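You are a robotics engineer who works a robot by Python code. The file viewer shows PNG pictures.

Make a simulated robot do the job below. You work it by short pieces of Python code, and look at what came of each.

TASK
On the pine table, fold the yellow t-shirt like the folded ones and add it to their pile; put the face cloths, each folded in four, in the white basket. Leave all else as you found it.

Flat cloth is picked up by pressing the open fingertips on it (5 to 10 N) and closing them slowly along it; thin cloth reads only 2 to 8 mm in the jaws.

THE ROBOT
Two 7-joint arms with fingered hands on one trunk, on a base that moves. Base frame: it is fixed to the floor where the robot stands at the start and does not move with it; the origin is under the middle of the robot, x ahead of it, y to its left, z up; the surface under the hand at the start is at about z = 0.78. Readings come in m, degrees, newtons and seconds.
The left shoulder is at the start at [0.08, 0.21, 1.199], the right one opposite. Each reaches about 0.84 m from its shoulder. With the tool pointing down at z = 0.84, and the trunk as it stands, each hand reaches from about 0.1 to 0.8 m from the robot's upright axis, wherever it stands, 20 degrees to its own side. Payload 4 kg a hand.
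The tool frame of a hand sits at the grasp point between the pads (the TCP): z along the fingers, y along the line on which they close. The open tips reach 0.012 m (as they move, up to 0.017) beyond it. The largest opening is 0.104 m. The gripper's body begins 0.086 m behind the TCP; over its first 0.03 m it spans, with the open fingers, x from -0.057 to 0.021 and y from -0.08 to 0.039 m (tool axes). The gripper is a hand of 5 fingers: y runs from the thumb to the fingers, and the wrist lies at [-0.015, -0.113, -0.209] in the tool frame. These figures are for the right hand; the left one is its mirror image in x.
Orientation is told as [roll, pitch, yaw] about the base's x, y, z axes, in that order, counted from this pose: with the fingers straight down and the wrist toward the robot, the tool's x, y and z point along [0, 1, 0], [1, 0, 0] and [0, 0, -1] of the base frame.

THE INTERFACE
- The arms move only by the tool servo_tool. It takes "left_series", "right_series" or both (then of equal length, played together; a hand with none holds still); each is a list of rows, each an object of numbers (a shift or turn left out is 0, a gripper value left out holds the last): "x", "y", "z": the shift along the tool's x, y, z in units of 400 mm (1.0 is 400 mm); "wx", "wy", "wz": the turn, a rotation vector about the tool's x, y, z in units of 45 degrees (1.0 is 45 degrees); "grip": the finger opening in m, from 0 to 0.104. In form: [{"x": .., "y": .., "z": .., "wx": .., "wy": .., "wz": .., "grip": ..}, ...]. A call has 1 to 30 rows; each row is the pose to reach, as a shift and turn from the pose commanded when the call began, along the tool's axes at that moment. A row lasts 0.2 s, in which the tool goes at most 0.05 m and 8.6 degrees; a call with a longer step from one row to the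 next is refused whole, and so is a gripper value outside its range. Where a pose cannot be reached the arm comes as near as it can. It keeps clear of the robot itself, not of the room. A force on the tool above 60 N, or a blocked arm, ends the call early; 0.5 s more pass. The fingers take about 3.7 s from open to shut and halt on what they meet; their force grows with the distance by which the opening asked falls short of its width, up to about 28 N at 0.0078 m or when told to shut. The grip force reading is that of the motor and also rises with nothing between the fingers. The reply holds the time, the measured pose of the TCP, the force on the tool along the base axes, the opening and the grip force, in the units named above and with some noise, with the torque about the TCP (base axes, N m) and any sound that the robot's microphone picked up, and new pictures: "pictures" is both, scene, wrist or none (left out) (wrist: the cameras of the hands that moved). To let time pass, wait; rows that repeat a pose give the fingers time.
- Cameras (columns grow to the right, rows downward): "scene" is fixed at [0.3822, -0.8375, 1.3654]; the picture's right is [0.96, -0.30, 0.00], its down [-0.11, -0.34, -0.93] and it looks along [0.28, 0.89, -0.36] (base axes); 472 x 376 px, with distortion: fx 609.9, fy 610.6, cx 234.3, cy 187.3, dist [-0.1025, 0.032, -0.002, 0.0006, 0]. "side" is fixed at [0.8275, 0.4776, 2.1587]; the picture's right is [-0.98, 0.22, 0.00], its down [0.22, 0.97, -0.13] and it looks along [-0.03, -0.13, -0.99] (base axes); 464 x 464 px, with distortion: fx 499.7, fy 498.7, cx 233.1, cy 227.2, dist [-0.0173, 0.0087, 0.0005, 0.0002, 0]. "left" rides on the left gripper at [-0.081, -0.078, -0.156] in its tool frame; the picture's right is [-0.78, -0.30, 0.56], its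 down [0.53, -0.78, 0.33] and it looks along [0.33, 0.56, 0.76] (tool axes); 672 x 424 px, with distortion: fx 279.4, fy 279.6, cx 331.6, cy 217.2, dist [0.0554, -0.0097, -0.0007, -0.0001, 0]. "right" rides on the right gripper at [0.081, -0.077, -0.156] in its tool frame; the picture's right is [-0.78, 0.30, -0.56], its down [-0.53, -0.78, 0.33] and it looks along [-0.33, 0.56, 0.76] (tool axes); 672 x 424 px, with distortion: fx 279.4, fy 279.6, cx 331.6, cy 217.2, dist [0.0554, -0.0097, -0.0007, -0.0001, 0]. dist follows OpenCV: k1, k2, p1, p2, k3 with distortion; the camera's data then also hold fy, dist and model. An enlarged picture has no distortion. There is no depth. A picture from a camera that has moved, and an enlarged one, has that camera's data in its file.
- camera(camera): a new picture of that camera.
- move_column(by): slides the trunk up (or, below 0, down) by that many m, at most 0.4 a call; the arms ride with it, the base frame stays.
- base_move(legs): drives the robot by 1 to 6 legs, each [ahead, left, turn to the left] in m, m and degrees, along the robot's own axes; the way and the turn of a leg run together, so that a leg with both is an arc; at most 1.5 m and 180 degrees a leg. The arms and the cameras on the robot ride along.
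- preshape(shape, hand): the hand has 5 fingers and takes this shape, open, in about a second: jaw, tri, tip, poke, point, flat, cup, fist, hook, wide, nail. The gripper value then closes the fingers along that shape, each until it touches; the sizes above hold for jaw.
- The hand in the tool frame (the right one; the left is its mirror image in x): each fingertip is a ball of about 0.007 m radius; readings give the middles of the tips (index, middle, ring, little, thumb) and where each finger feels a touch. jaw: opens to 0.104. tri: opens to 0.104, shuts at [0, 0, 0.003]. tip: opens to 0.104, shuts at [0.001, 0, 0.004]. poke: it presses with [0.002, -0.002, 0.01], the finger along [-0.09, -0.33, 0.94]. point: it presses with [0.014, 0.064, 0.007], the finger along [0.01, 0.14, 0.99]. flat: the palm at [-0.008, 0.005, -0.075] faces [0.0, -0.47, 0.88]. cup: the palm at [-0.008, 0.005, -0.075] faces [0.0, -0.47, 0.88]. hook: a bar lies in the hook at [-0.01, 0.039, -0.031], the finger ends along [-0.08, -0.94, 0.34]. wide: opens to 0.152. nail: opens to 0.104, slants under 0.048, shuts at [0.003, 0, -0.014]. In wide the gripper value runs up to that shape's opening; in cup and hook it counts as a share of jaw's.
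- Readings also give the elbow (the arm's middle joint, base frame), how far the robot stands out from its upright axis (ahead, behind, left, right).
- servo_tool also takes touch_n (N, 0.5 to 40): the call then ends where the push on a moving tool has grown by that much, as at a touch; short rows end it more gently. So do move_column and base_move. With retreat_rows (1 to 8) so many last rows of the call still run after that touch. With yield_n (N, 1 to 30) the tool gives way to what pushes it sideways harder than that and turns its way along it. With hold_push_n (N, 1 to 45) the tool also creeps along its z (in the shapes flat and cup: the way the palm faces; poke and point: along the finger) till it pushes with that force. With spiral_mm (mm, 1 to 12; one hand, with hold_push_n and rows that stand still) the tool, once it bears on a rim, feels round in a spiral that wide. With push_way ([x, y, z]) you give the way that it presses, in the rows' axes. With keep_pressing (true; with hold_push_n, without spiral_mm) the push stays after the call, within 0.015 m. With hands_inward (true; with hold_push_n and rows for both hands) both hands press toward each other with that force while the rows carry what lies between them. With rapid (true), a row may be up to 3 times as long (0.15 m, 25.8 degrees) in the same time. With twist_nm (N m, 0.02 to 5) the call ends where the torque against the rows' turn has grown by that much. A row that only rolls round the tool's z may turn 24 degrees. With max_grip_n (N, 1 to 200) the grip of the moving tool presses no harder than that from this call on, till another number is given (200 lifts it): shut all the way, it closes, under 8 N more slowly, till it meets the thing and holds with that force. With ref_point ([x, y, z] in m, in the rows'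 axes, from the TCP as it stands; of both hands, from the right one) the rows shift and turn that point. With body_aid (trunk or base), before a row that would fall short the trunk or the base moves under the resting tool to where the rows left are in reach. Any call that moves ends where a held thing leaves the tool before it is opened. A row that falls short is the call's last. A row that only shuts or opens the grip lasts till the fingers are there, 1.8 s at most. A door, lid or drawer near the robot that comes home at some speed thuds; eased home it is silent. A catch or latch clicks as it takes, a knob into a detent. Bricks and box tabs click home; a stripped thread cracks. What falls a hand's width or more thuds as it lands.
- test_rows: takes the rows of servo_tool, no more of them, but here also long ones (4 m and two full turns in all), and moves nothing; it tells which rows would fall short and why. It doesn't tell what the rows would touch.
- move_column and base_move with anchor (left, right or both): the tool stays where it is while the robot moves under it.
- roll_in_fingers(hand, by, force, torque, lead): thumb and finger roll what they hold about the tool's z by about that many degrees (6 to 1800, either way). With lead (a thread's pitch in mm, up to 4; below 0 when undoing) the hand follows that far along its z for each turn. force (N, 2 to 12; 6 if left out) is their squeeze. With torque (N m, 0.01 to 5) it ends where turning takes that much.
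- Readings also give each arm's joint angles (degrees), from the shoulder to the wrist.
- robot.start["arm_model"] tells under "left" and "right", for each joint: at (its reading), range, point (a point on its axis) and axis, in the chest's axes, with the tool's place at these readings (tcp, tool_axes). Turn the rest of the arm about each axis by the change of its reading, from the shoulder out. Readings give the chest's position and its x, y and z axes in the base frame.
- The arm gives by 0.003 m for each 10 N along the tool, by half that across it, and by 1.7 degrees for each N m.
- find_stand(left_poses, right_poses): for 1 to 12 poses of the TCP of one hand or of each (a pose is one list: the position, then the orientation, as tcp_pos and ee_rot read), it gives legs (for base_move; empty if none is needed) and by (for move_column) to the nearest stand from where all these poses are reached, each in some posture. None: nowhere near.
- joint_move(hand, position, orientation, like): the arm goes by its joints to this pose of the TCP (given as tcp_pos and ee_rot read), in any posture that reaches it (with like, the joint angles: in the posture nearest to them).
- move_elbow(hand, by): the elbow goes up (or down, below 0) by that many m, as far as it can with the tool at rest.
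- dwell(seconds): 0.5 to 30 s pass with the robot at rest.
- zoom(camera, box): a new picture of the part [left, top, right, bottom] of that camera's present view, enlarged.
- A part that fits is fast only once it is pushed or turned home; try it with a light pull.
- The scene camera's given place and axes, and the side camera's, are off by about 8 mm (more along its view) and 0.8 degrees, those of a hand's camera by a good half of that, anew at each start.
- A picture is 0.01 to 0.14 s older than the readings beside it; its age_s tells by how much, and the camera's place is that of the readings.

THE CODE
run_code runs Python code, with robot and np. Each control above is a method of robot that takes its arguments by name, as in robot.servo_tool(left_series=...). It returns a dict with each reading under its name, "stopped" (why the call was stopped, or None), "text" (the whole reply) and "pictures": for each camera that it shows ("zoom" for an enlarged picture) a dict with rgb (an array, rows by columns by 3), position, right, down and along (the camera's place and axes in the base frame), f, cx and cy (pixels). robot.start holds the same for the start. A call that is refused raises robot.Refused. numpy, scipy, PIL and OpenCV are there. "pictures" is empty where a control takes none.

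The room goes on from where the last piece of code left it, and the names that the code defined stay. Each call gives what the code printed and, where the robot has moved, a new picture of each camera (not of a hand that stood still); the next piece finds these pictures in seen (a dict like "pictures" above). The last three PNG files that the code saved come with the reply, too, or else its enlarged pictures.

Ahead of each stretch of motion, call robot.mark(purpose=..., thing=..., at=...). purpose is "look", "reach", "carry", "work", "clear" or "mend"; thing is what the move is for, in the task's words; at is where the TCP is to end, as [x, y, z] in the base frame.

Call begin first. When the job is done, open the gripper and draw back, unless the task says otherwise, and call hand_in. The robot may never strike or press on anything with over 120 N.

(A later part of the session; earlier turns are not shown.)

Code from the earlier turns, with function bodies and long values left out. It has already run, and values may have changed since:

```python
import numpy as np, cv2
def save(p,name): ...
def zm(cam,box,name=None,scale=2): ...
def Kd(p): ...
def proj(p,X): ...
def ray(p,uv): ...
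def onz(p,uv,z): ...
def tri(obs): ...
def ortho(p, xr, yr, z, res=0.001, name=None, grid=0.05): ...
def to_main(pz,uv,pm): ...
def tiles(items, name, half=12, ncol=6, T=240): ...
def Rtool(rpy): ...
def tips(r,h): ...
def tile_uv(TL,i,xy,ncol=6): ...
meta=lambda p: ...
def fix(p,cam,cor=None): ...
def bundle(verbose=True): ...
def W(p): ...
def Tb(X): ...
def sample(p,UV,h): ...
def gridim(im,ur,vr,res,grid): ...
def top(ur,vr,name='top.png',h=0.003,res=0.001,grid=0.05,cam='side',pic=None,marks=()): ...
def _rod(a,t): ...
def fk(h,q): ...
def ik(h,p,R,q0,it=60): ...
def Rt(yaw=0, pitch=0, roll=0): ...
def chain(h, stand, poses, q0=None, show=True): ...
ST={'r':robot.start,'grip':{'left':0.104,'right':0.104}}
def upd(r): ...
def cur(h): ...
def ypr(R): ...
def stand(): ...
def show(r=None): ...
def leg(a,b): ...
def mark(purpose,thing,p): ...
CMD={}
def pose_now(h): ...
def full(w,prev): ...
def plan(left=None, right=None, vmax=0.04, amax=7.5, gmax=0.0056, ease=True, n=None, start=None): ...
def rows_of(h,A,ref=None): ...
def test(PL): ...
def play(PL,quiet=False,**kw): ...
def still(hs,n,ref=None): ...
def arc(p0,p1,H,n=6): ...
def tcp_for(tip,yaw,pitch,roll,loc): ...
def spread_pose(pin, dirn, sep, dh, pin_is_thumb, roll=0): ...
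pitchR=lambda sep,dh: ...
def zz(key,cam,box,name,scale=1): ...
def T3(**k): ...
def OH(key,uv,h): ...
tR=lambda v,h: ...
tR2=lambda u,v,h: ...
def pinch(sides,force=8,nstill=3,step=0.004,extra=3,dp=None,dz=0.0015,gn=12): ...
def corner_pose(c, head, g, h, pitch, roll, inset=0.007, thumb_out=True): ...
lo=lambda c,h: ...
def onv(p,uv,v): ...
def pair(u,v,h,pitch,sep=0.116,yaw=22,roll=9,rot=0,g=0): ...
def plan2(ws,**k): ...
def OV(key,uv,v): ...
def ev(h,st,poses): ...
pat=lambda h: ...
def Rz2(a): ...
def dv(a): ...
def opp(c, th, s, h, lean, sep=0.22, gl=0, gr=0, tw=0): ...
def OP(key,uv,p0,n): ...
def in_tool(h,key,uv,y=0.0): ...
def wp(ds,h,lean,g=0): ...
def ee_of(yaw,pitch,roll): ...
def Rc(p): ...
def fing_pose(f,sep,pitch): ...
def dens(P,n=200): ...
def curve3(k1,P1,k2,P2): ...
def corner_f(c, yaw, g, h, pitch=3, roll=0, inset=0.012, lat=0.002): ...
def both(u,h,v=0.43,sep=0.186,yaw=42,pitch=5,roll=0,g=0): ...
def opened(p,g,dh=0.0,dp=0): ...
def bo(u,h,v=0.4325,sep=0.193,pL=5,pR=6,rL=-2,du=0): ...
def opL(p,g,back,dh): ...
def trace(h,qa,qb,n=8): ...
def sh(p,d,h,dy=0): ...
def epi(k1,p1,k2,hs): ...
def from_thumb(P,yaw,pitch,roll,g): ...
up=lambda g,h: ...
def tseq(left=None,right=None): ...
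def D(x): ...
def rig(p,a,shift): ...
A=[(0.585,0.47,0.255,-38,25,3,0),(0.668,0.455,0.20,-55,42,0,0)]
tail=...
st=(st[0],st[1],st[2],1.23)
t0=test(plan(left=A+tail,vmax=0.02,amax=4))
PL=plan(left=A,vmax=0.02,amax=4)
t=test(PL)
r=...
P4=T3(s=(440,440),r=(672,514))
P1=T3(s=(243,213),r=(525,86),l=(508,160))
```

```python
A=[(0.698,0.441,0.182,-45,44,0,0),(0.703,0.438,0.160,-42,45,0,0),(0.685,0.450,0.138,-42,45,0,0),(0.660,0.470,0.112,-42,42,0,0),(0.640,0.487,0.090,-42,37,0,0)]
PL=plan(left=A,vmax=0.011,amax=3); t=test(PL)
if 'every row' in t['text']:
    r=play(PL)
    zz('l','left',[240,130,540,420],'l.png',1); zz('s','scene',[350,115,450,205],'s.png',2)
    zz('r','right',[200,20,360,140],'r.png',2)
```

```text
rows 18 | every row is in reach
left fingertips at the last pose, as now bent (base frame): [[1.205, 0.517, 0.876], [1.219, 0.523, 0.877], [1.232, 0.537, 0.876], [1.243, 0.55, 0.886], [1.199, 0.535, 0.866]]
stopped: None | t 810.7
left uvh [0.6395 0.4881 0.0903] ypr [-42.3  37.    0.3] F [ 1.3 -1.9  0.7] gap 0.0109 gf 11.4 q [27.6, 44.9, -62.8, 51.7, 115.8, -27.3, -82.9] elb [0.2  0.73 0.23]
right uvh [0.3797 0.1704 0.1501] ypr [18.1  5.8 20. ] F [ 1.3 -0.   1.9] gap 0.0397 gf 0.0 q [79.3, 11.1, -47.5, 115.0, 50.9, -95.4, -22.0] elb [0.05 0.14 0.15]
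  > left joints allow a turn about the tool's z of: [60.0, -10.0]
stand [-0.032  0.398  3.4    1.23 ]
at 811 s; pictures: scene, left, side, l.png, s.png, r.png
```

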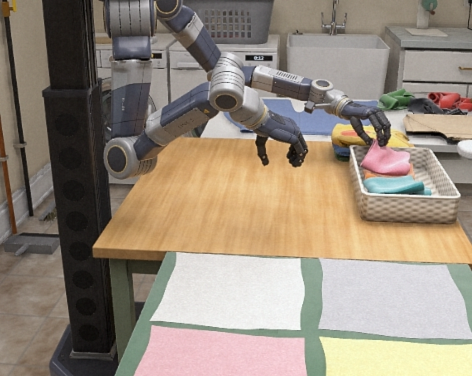

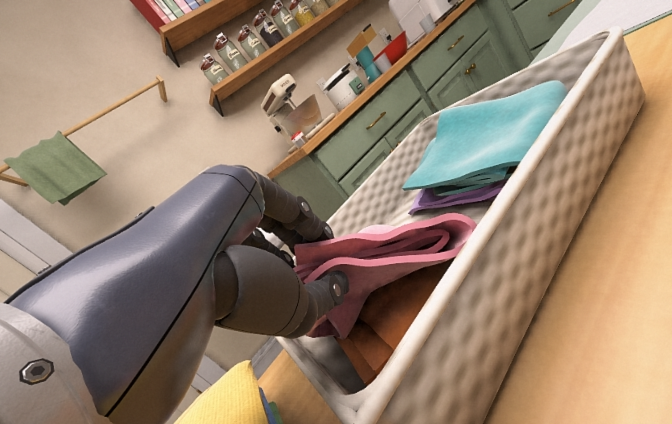

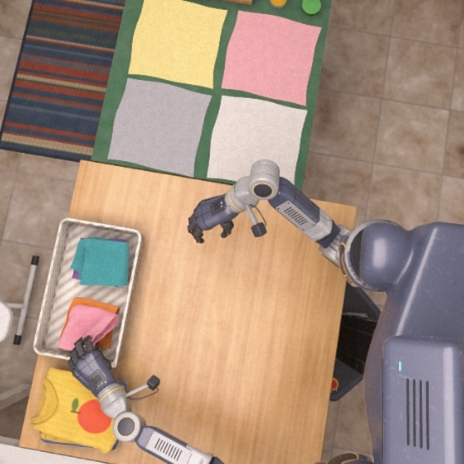

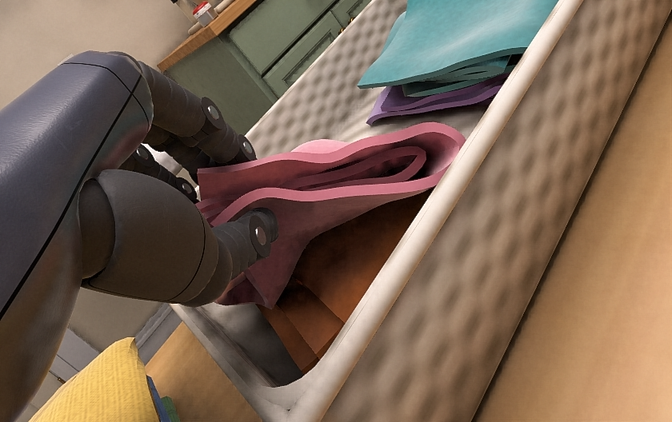

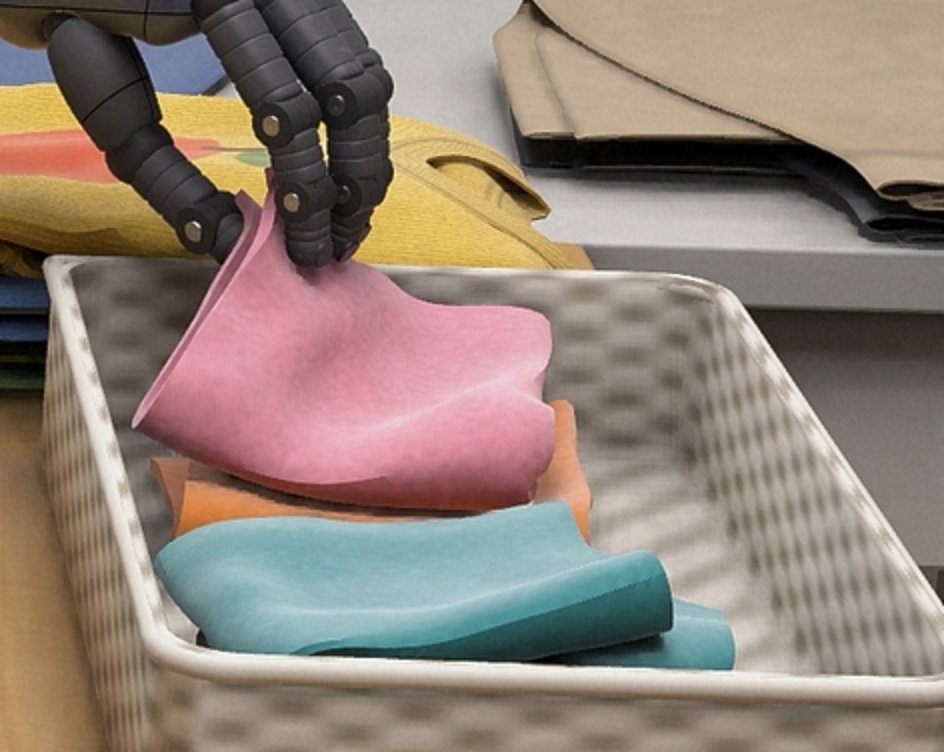

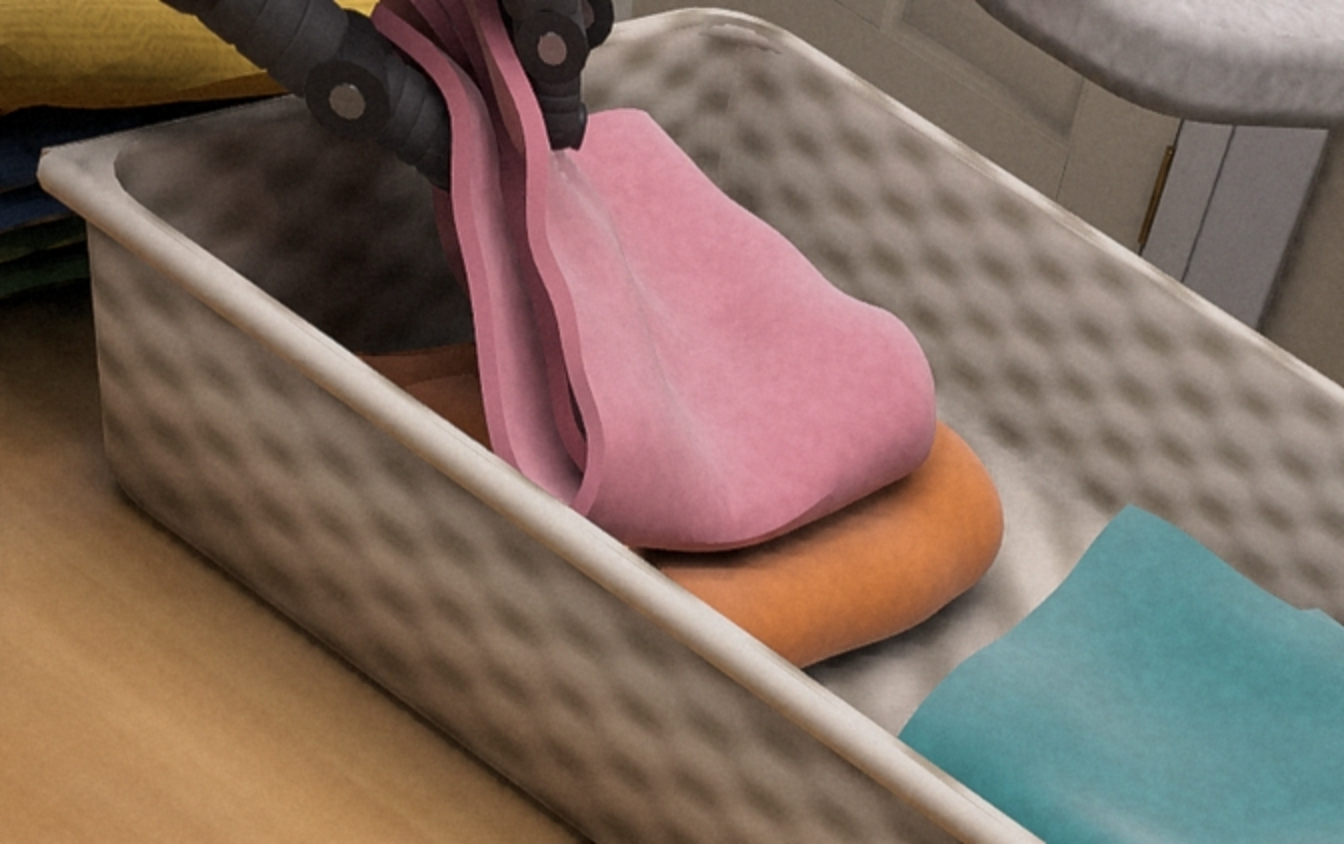

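```python
print('tip'); P4=T3(s=(550,440),r=(933,400))
print('crease end'); P1=T3(s=(134,424),l=(462,135))
print('spine end'); P3=T3(s=(545,315),r=(640,112))
print('corner1'); T3(s=(238,192),r=(375,15))
top((0.56,0.82),(0.32,0.56),'t.png',res=0.0004,grid=0.02,h=0.06)
```

```text
tip
[0.7154 0.4066 0.0544] [np.float64(0.003), np.float64(0.003)]
crease end
[0.5902 0.4075 0.0587] [np.float64(0.0012), np.float64(0.0012)]
spine end
[0.7336 0.5182 0.0616] [np.float64(0.0001), np.float64(0.0001)]
corner1
[0.6286 0.5043 0.1047] [np.float64(0.0004), np.float64(0.0004)]
at 811 s; pictures: t.png
```

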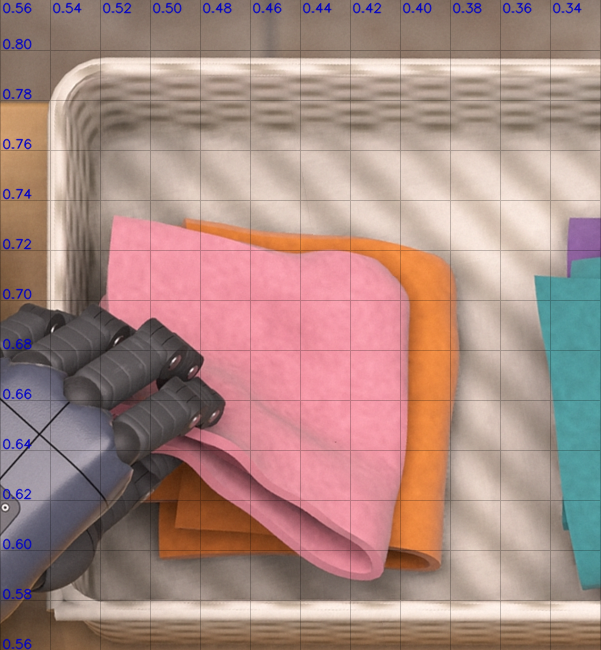

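```python
A=[(0.662,0.468,0.125,-42,43,0,0),(0.690,0.446,0.172,-42,46,0,0),(0.712,0.422,0.180,-42,47,0,0),(0.716,0.417,0.158,-42,47,0,0),(0.697,0.430,0.135,-42,46,0,0),(0.672,0.451,0.108,-42,42,0,0),(0.650,0.469,0.084,-42,36,0,0)]
PL=plan(left=A,vmax=0.012,amax=3); t=test(PL)
if 'every row' in t['text']:
    mark('carry','pink face cloth',(0.65,0.469,0.084)); r=play(PL)
    zz('s','scene',[350,115,450,205],'s.png',2); zz('r','right',[200,20,360,140],'r.png',1)
    top((0.56,0.82),(0.32,0.56),'t.png',res=0.0004,grid=0.02,h=0.06)
```

```text
rows 25 | every row is in reach
left fingertips at the last pose, as now bent (base frame): [[1.208, 0.495, 0.87], [1.222, 0.502, 0.869], [1.234, 0.516, 0.869], [1.245, 0.528, 0.88], [1.202, 0.513, 0.859]]
stopped: None | t 816.1
left uvh [0.6498 0.468  0.0843] ypr [-41.4  36.1  -0.4] F [ 1.7 -0.7  0.3] gap 0.0101 gf 11.8 q [22.5, 46.2, -61.2, 47.9, 116.3, -25.5, -82.2] elb [0.22 0.72 0.23]
right uvh [0.3798 0.1703 0.1501] ypr [18.1  5.8 20. ] F [ 1.4 -0.1  2. ] gap 0.0397 gf 0.0 q [79.3, 11.3, -47.4, 115.1, 51.0, -95.5, -21.8] elb [0.05 0.14 0.15]
  > left joints allow a turn about the tool's z of: [50.0, -10.0]
stand [-0.032  0.398  3.4    1.229]
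at 817 s; pictures: scene, left, side, s.png, r.png, t.png
```

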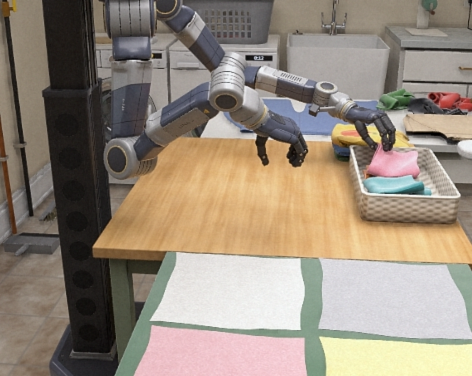

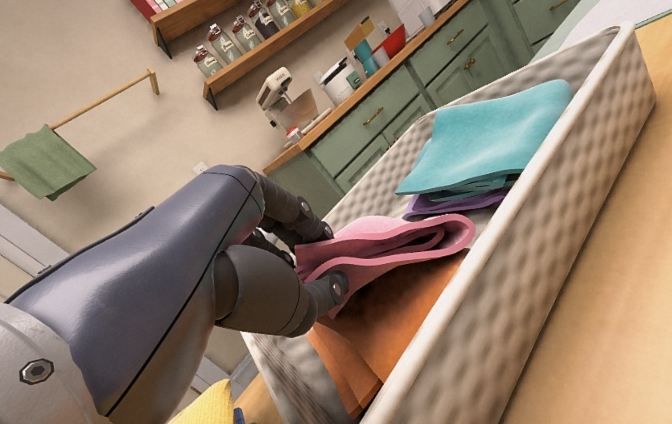

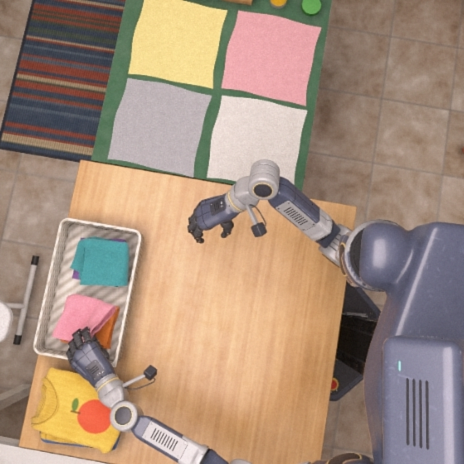

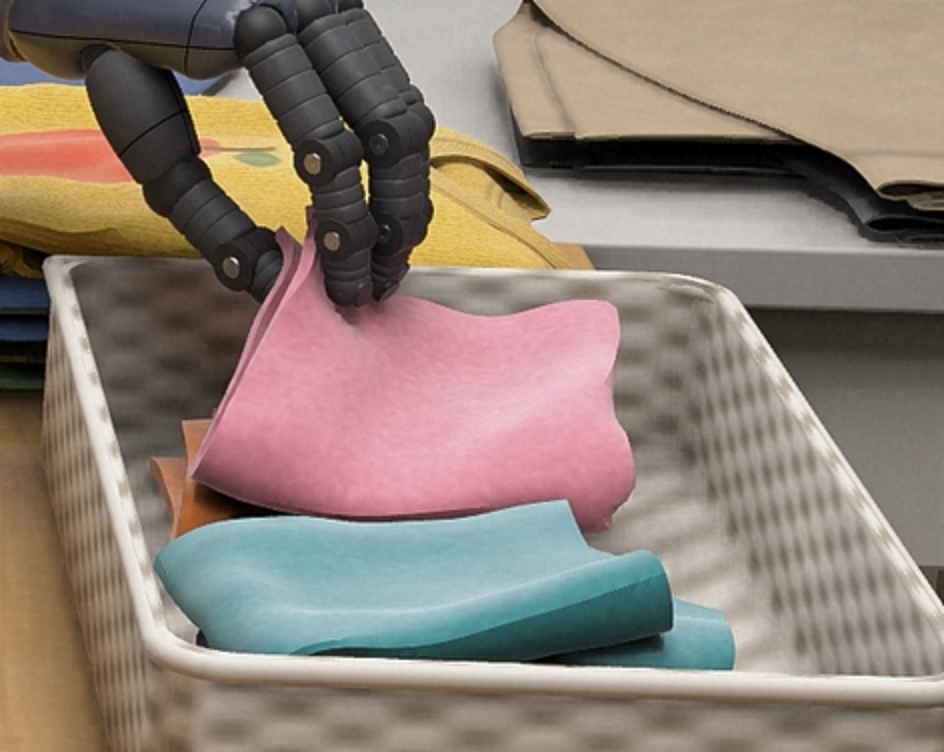

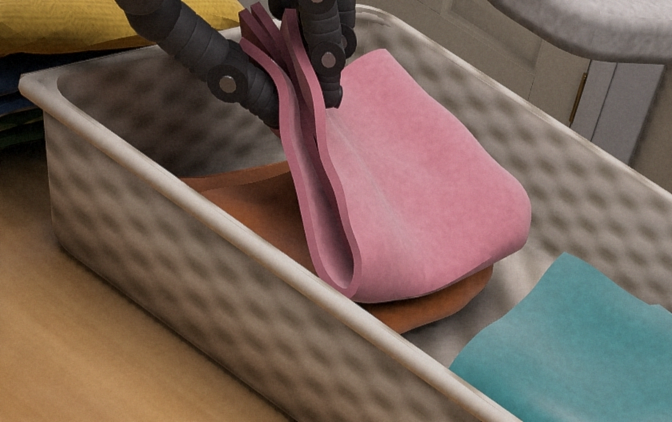

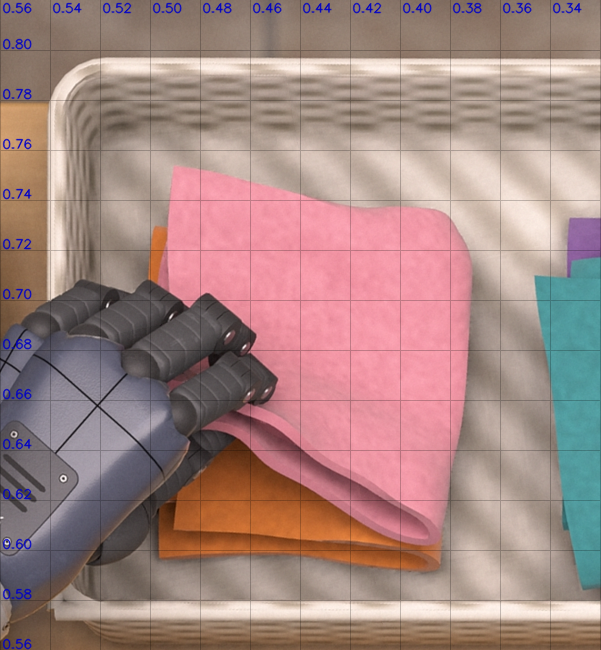

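```python
A=[(0.642,0.477,0.075,-42,36,0,0),(0.636,0.483,0.080,-42,32,0,0.02),(0.622,0.497,0.094,-42,26,0,0.04),(0.598,0.52,0.118,-42,20,0,0.046),(0.52,0.58,0.18,-44,10,0,0.052),(0.42,0.62,0.20,-45,4,0,0.06)]
PL=plan(left=A,vmax=0.018,amax=3.5); t=test(PL)
if 'every row' in t['text']:
    mark('clear','pink face cloth',(0.42,0.62,0.20)); r=play(PL)
    zz('s','scene',[350,125,465,215],'s.png',2); zz('r','right',[200,20,440,190],'r.png',2)
    top((0.56,0.82),(0.17,0.56),'t.png',res=0.0004,grid=0.02,h=0.05)
```

```text
rows 25 | every row is in reach
left fingertips at the last pose, as now bent (base frame): [[1.053, 0.722, 0.978], [1.068, 0.729, 0.978], [1.081, 0.742, 0.981], [1.095, 0.746, 0.993], [1.048, 0.744, 0.978]]
stopped: None | t 822.5
left uvh [0.4212 0.621  0.2006] ypr [-45.    3.9   0. ] F [ 1.9 -0.2  0.7] gap 0.0603 gf 0.1 q [70.1, 85.8, -97.2, 106.1, 94.7, -44.4, -16.7] elb [0.1  0.9  0.43]
right uvh [0.3797 0.1709 0.1503] ypr [18.1  5.8 20. ] F [ 1.3 -0.   1.9] gap 0.0397 gf 0.0 q [79.2, 11.3, -47.5, 115.0, 50.9, -95.4, -21.8] elb [0.05 0.14 0.15]
  > left joints allow a turn about the tool's z of: [170.0, -160.0]
stand [-0.032  0.398  3.4    1.23 ]
at 823 s; pictures: scene, left, side, s.png, r.png, t.png
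```

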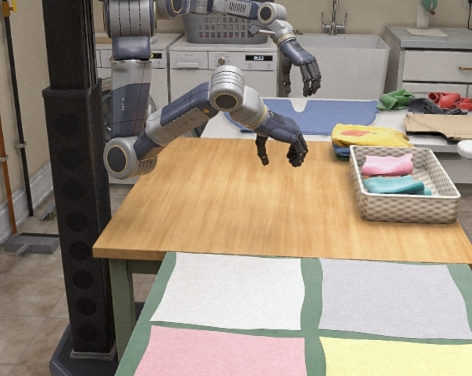

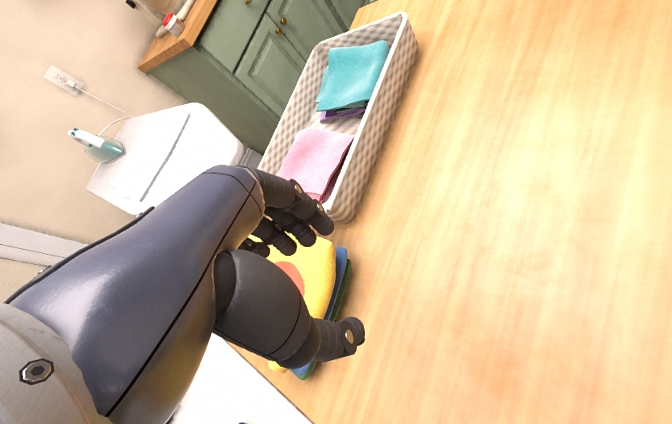

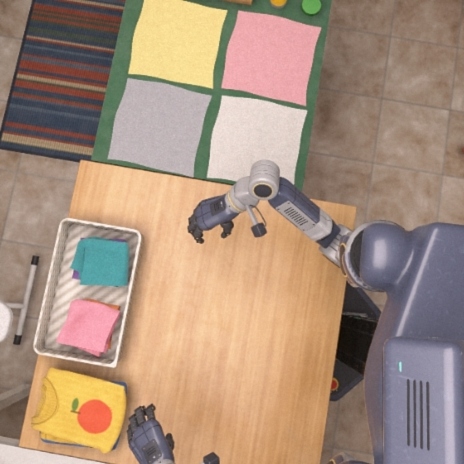

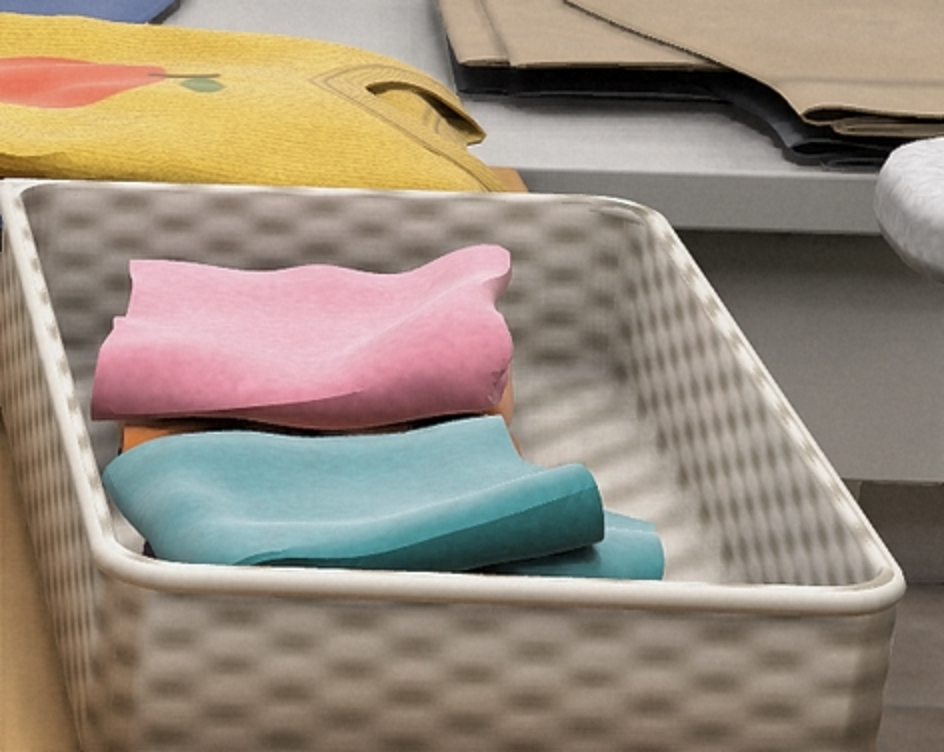

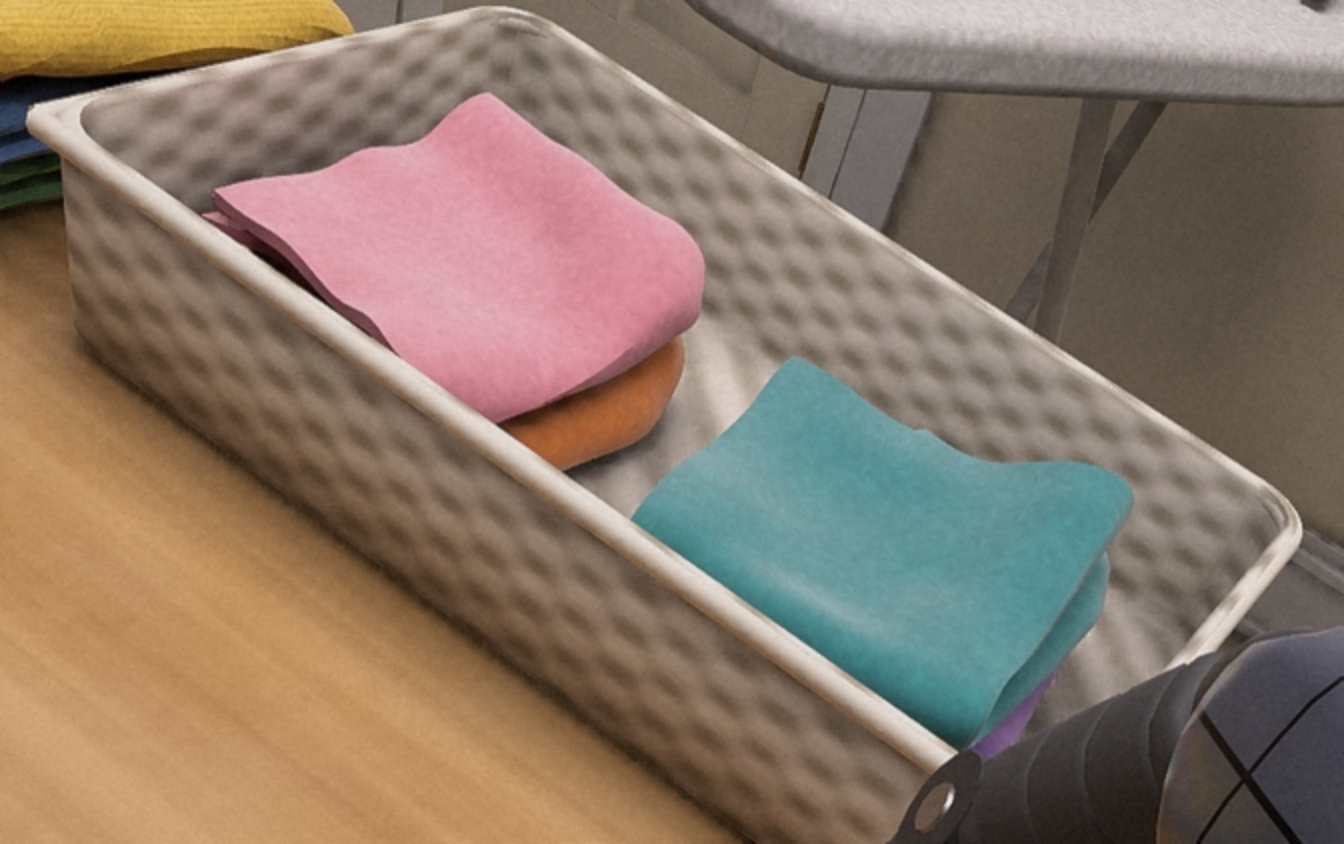

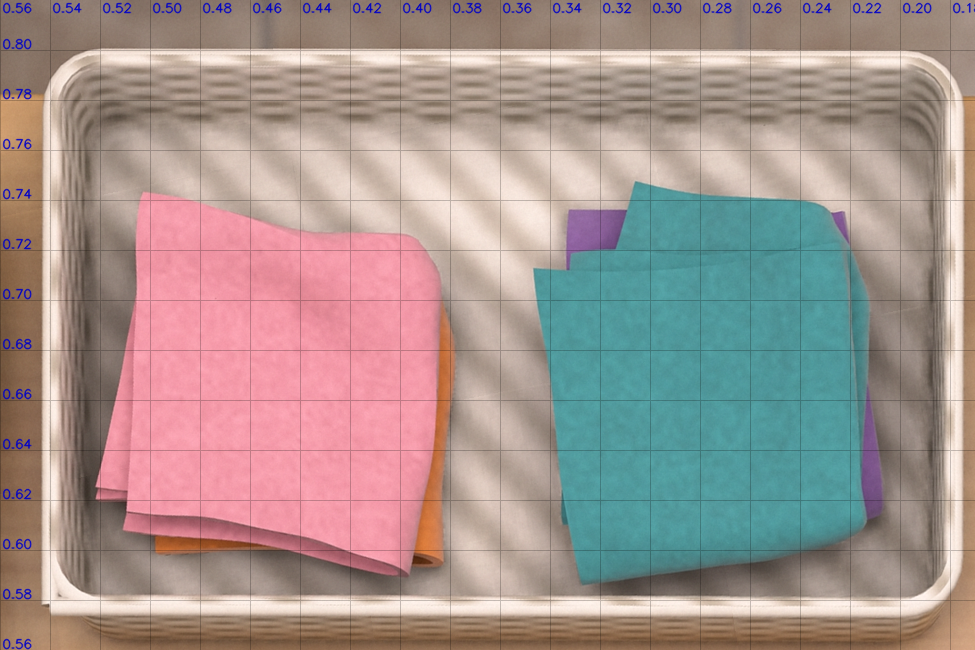

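```python
zz('l','left',[305,75,385,135],'l.png',2); zz('r','right',[305,80,385,140],'r.png',1)
top((0.66,0.78),(0.27,0.41),'t.png',res=0.0002,grid=0.01,h=0.04)
zz('t','side',[65,255,125,305],'t2.png',1)
```

```text
at 823 s; pictures: r.png, t.png, t2.png
```

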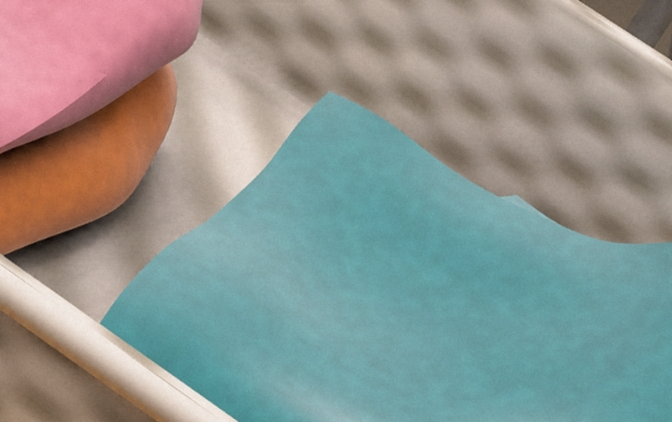

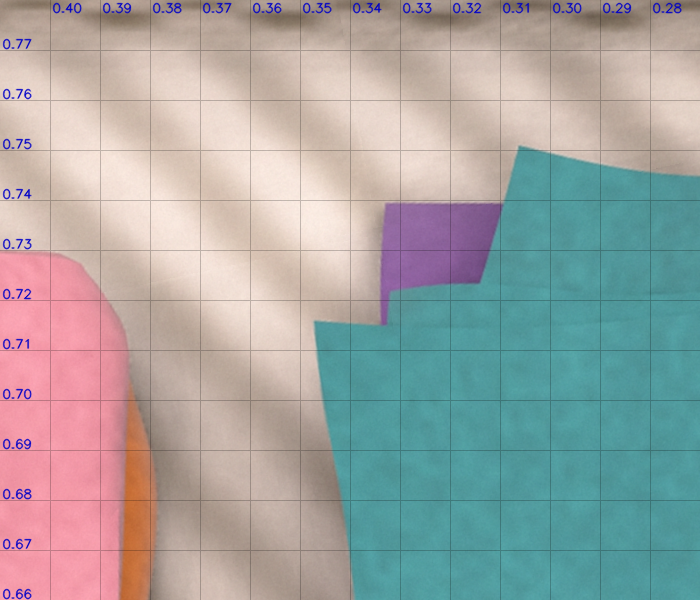

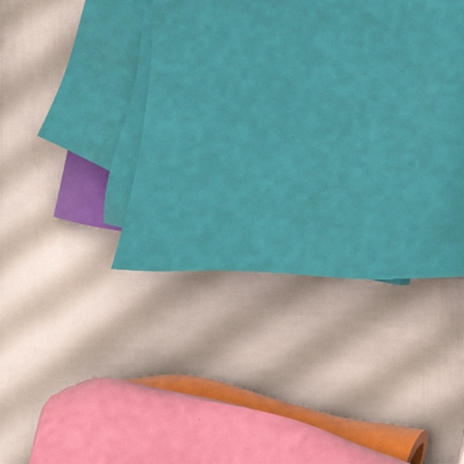

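```python
zz('l','left',[308,80,378,130],'l.png',2)
```

```text
at 823 s; pictures: l.png
```

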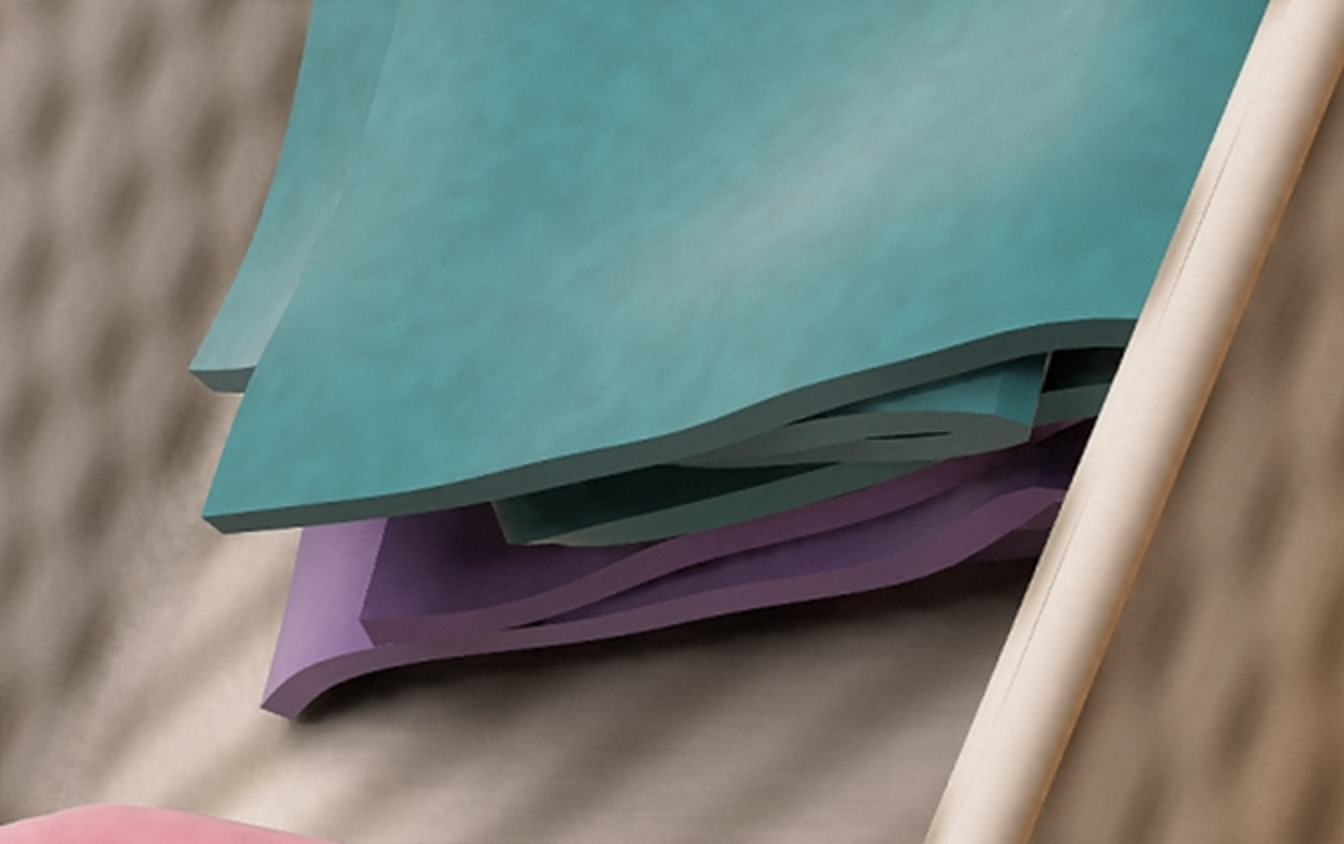

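```python
print('ply4'); c4=T3(l=(203,518),t=(112,268),r=(328,92))
print('ply2'); c2=T3(l=(190,372),t=(38,135),r=(517,196))
print('purple long'); T3(l=(262,708),t=(55,217))
print('inner crease'); T3(l=(1030,432),t=(409,284))
print('ply1'); 
for v in (0.315,0.325,0.335): print(OV('l',(515,543),v).round(3),' purple top corner',OV('l',(362,620),v+0.005).round(3))
print('ply4 edge')
for p,v in (((400,492),0.344),((560,462),0.341),((700,428),0.339)): print(OV('l',p,v).round(3))
print('pink corner'); zz('p','left',[280,110,360,160],'p.png',1)
```

```text
ply4
[0.7096 0.3464 0.0589] [np.float64(0.0011), np.float64(0.0003), np.float64(0.0008)]
ply2
[0.7503 0.306  0.0402] [np.float64(0.0012), np.float64(0.0003), np.float64(0.001)]
purple long
[0.7474 0.3334 0.0114] [np.float64(0.0006), np.float64(0.0006)]
inner crease
[0.6118 0.3348 0.0416] [np.float64(0.0004), np.float64(0.0004)]
ply1
[0.712 0.315 0.014]  purple top corner [0.738 0.32  0.01 ]
[0.698 0.325 0.025]  purple top corner [0.723 0.33  0.021]
[0.685 0.335 0.036]  purple top corner [0.709 0.34  0.032]
ply4 edge
[0.682 0.344 0.055]
[0.662 0.341 0.053]
[0.644 0.339 0.053]
pink corner
at 823 s; pictures: p.png
```

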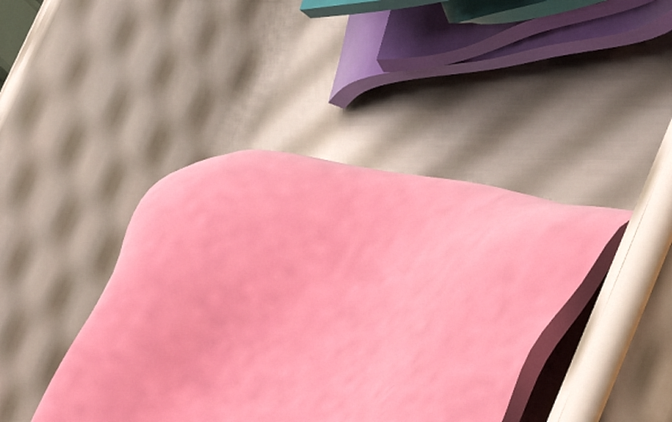

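```python
def thumb_pose(P,yaw,pitch,g=0.032,off=(0,-0.0245,0.002),roll=0):
    p=np.array(P)-Rt(yaw,pitch,roll)@np.array(off); return tuple(float(x) for x in p)+(yaw,pitch,roll,g)
print(ST['r']['left_fingertips'],ST['r']['left_finger_gap'],ST['r']['right_fingertips'],ST['r']['right_finger_gap'])
for ch in (1.23,1.19):
    print(ch)
    chain('left',(st[0],st[1],st[2],ch),[(0.55,0.47,0.17,-42,25,0),thumb_pose((0.667,0.359,0.044),-42,44)[:6],thumb_pose((0.691,0.332,0.057),-42,44)[:6],(0.67,0.32,0.20,-35,30,0),(0.62,0.33,0.40,-20,15,0)],q0=np.array(ST['r']['left_joint angles']))
```

```text
[[-0.0051, 0.0377, 0.0046], [0.0104, 0.036, 0.0043], [0.0286, 0.0373, -0.0001], [0.0429, 0.0385, -0.0122], [0.0, -0.0365, 0.0038]] 0.0603 [[0.0056, 0.028, 0.0044], [-0.0106, 0.0277, 0.0035], [-0.028, 0.0288, -0.0004], [-0.0417, 0.0314, -0.0119], [-0.0003, -0.0283, 0.0032]] 0.0397
1.23
left (0.55, 0.47, 0.17, -42, 25, 0) err 0.000 margin 60 [ 42.  53. -80.  87.  62. -35. -11.] elb [0.19 0.8  0.27] wr [0.42 0.61 0.31]
left (0.6790645908873871, 0.34813699357219774, 0.06245780967692273, -42, 44, 0) err 0.000 margin 13 [ -19.   51.   23.   15.   92.  -36. -122.] elb [0.24 0.55 0.25] wr [0.52 0.51 0.13]
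left (0.703064590887387, 0.32113699357219777, 0.07545780967692274, -42, 44, 0) err 0.149 margin 0 [ -13.   65.   46.    2.   83.  -32. -144.] elb [0.29 0.55 0.31] wr [0.57 0.53 0.2 ]
left (0.67, 0.32, 0.2, -35, 30, 0) err 0.000 margin 50 [-34.  52.  28.  52.  15. -42. -40.] elb [0.22 0.49 0.25] wr [0.51 0.45 0.32]
left (0.62, 0.33, 0.4, -20, 15, 0) err 0.000 margin 37 [-44.  78.  30.  59. -28. -78. -10.] elb [0.25 0.42 0.37] wr [0.47 0.4  0.57]
1.19
left (0.55, 0.47, 0.17, -42, 25, 0) err 0.000 margin 57 [ 42.  58. -78.  90.  63. -38.  -6.] elb [0.2  0.8  0.25] wr [0.42 0.61 0.31]
left (0.6790645908873871, 0.34813699357219774, 0.06245780967692273, -42, 44, 0) err 0.000 margin 28 [  2.  59. -88.  30.  29.  21.  38.] elb [0.29 0.66 0.26] wr [0.52 0.51 0.13]
left (0.703064590887387, 0.32113699357219777, 0.07545780967692274, -42, 44, 0) err 0.000 margin 13 [ -9.  61. -75.  15.  12.  24.  50.] elb [0.29 0.6  0.26] wr [0.54 0.48 0.15]
left (0.67, 0.32, 0.2, -35, 30, 0) err 0.000 margin 50 [  5.  74. -81.  55.  48. -23.  26.] elb [0.31 0.68 0.33] wr [0.51 0.45 0.32]
left (0.62, 0.33, 0.4, -20, 15, 0) err 0.000 margin 31 [ -6.  93. -54.  55.  44. -75.  29.] elb [0.33 0.62 0.41] wr [0.47 0.4  0.57]
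at 823 s; pictures: none, as the robot has not moved
```

```python
mark('mend','teal face cloth',(0.68,0.345,0.065))
r=upd(robot.move_column(by=-0.05,anchor='right')); CMD.pop('left',None); CMD.pop('right',None); show(r)
st=(st[0],st[1],st[2],1.18)
Y,P=-38,43
P0=thumb_pose((0.666,0.358,0.045),Y,P); Pa=thumb_pose((0.655,0.362,0.085),Y,P-3)
A=[(0.53,0.50,0.16,-42,22,0,0.044),Pa,P0]
rest=[thumb_pose((0.684,0.342,0.0435),Y,P),thumb_pose((0.687,0.339,0.051),Y,P),thumb_pose((0.692,0.332,0.057),Y,P)]
t0=test(plan(left=A+rest,vmax=0.02,amax=4)); PL=plan(left=A,vmax=0.02,amax=4); t=test(PL)
if 'every row' in t['text'] and 'every row' in t0['text']:
    r=play(PL); print(Tb(tips(r,'left')).round(4),r['left_fingertips'])
    zz('l','left',[270,200,450,380],'l.png',2); zz('r','right',[280,60,380,150],'r.png',1)
```

```text
stopped: None | t 823.9
left uvh [0.4217 0.6202 0.1509] ypr [-45.   4.  -0.] F [0.4 0.3 1.3] gap 0.0603 gf 0.0 q [69.9, 86.1, -97.4, 106.1, 94.9, -44.0, -16.6] elb [0.1  0.9  0.38]
right uvh [0.3796 0.1707 0.151 ] ypr [18.1  5.8 20. ] F [1.7 0.5 1.7] gap 0.0397 gf 0.0 q [75.2, 21.2, -45.1, 118.7, 57.4, -98.6, -10.1] elb [0.07 0.1  0.11]
stand [-0.032  0.398  3.4    1.18 ]
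rows 26 | every row is in reach
left fingertips at the last pose, as now bent (base frame): [[1.208, 0.325, 0.876], [1.223, 0.333, 0.876], [1.237, 0.344, 0.879], [1.246, 0.357, 0.889], [1.187, 0.376, 0.826]]
rows 23 | every row is in reach
left fingertips at the last pose, as now bent (base frame): [[1.194, 0.359, 0.864], [1.209, 0.368, 0.864], [1.223, 0.378, 0.867], [1.232, 0.391, 0.877], [1.173, 0.41, 0.815]]
stopped: None | t 829.5
left uvh [0.6772 0.3478 0.0613] ypr [-38.5  42.9   0.3] F [ 2.9 -0.3  1. ] gap 0.033 gf 0.0 q [6.2, 59.5, -89.2, 39.5, 50.6, 13.2, 16.9] elb [0.29 0.67 0.25]
right uvh [0.3797 0.1698 0.1502] ypr [18.1  5.8 20.1] F [0.9 0.4 2.1] gap 0.0397 gf 0.1 q [75.3, 21.0, -45.1, 118.7, 57.4, -98.7, -10.3] elb [0.07 0.1  0.11]
  > left joints allow a turn about the tool's z of: [40.0, 0.0]
stand [-0.032  0.398  3.4    1.18 ]
[[0.6881 0.3309 0.0739]
 [0.6993 0.3441 0.0734]
 [0.7074 0.358  0.078 ]
 [0.7114 0.3734 0.0883]
 [0.665  0.3572 0.0425]] [[-0.0064, 0.0226, 0.0037], [0.0109, 0.0226, 0.0046], [0.0268, 0.024, -0.0003], [0.0414, 0.0263, -0.0122], [-0.0002, -0.024, 0.0033]]
at 830 s; pictures: scene, left, side, l.png, r.png
```

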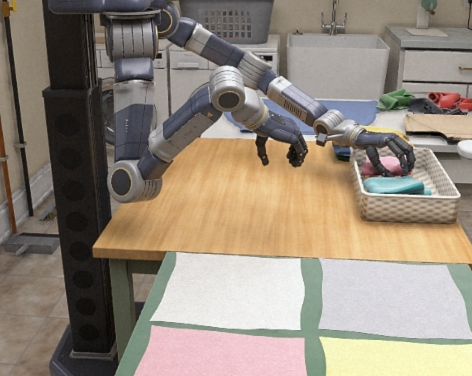

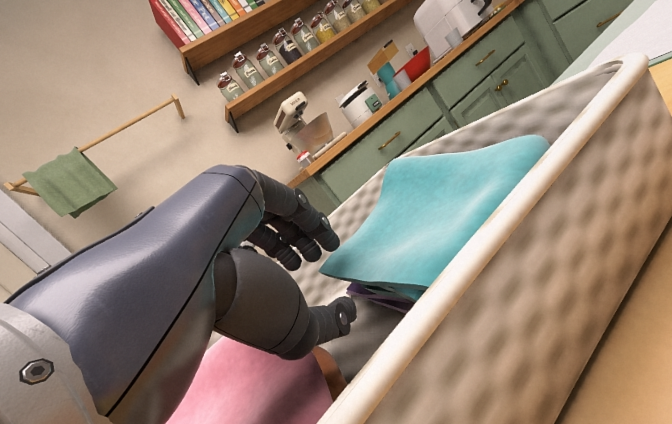

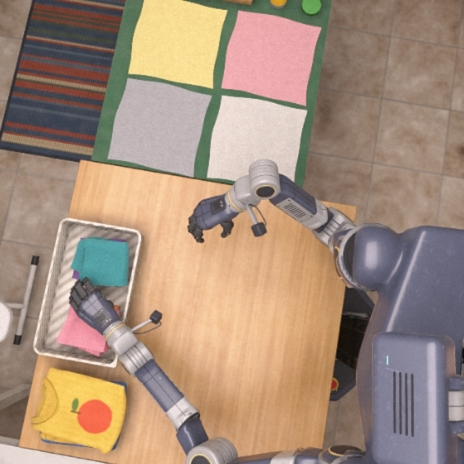

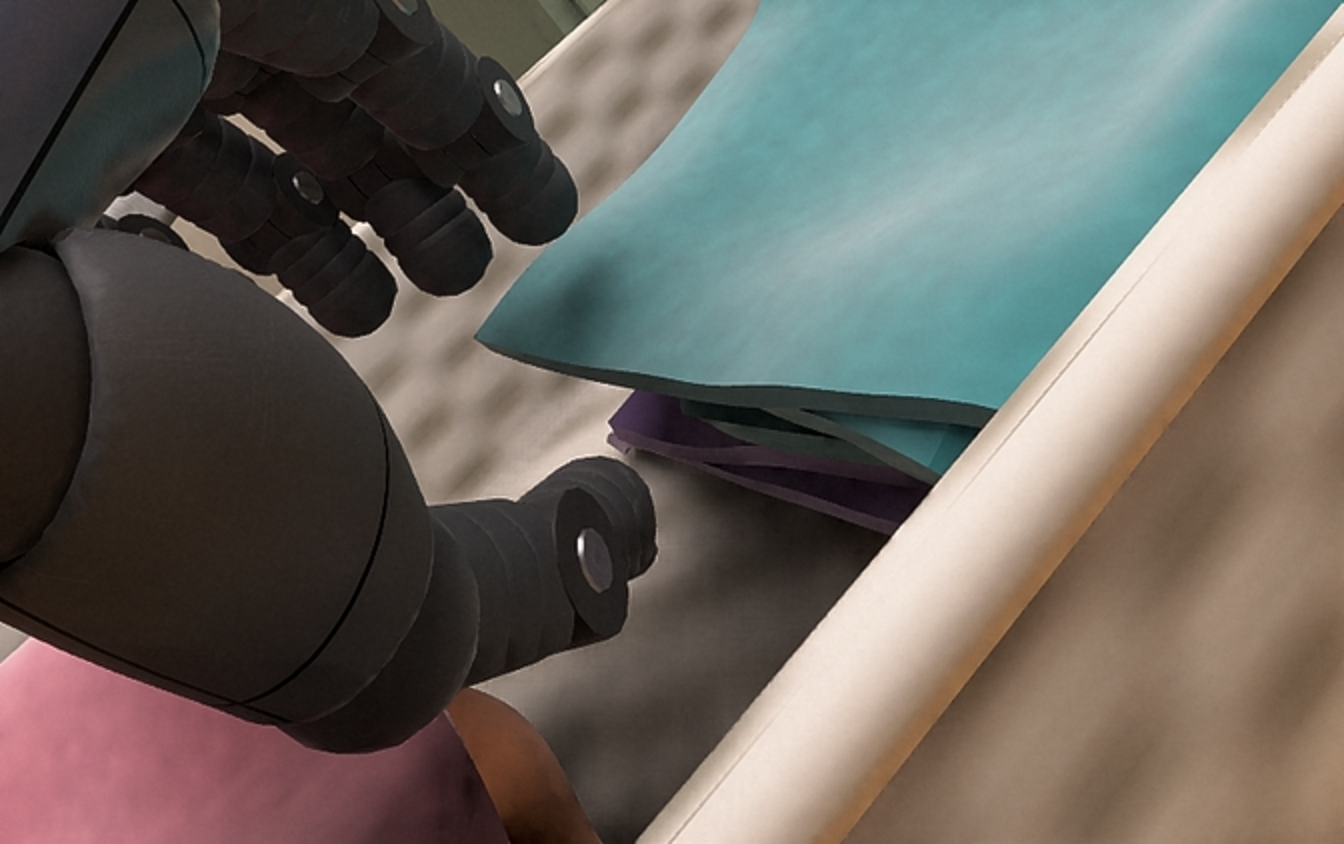

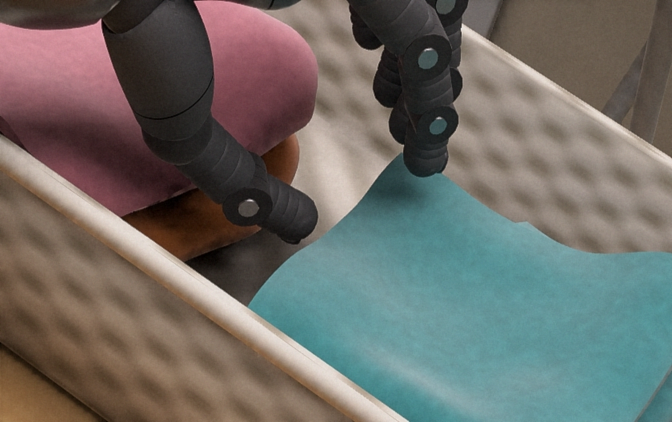

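```python
c=T3(l=(477,338),r=(404,152)); print(OV('l',(560,372),0.345).round(4),OV('l',(640,388),0.3435).round(4))
if np.linalg.norm(c-c4)<0.004:
    d=np.array([0.001,0.001,0.0025])+(c-c4)*0.6
    rest=[thumb_pose(np.array(p)+d,Y,P) for p in ((0.685,0.342,0.0435),(0.688,0.339,0.051),(0.693,0.332,0.058))]
    PL=plan(left=rest,vmax=0.005); t=test(PL)
    if 'every row' in t['text']:
        r=play(PL); print(Tb(tips(r,'left')).round(4))
        zz('l','left',[270,200,450,380],'l.png',2); zz('r','right',[290,60,380,140],'r.png',1); zz('s','scene',[385,155,430,195],'s.png',1)
```

```text
[0.7128 0.3466 0.0578] [np.float64(0.0012), np.float64(0.0012)]
[0.6831 0.345  0.0534] [0.6574 0.3435 0.054 ]
rows 12 | every row is in reach
left fingertips at the last pose, as now bent (base frame): [[1.209, 0.333, 0.871], [1.224, 0.342, 0.871], [1.237, 0.351, 0.875], [1.247, 0.364, 0.885], [1.197, 0.367, 0.84]]
stopped: None | t 832.3
left uvh [0.7098 0.3229 0.0783] ypr [-38.   42.7   0.2] F [0.6 1.  0.7] gap 0.033 gf 0.1 q [-4.3, 65.4, -94.4, 25.5, 50.1, 16.2, 29.8] elb [0.31 0.62 0.28]
right uvh [0.3798 0.1697 0.1502] ypr [18.1  5.8 20.1] F [0.9 0.5 2.1] gap 0.0397 gf 0.1 q [75.3, 21.0, -45.1, 118.8, 57.4, -98.7, -10.3] elb [0.07 0.1  0.11]
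  > left joints allow a turn about the tool's z of: [20.0, -10.0]
stand [-0.032  0.398  3.4    1.18 ]
[[0.721  0.306  0.0909]
 [0.7321 0.3193 0.0903]
 [0.74   0.3333 0.0949]
 [0.7439 0.3487 0.1052]
 [0.6976 0.3322 0.0596]]
at 832 s; pictures: scene, left, side, l.png, r.png, s.png
```

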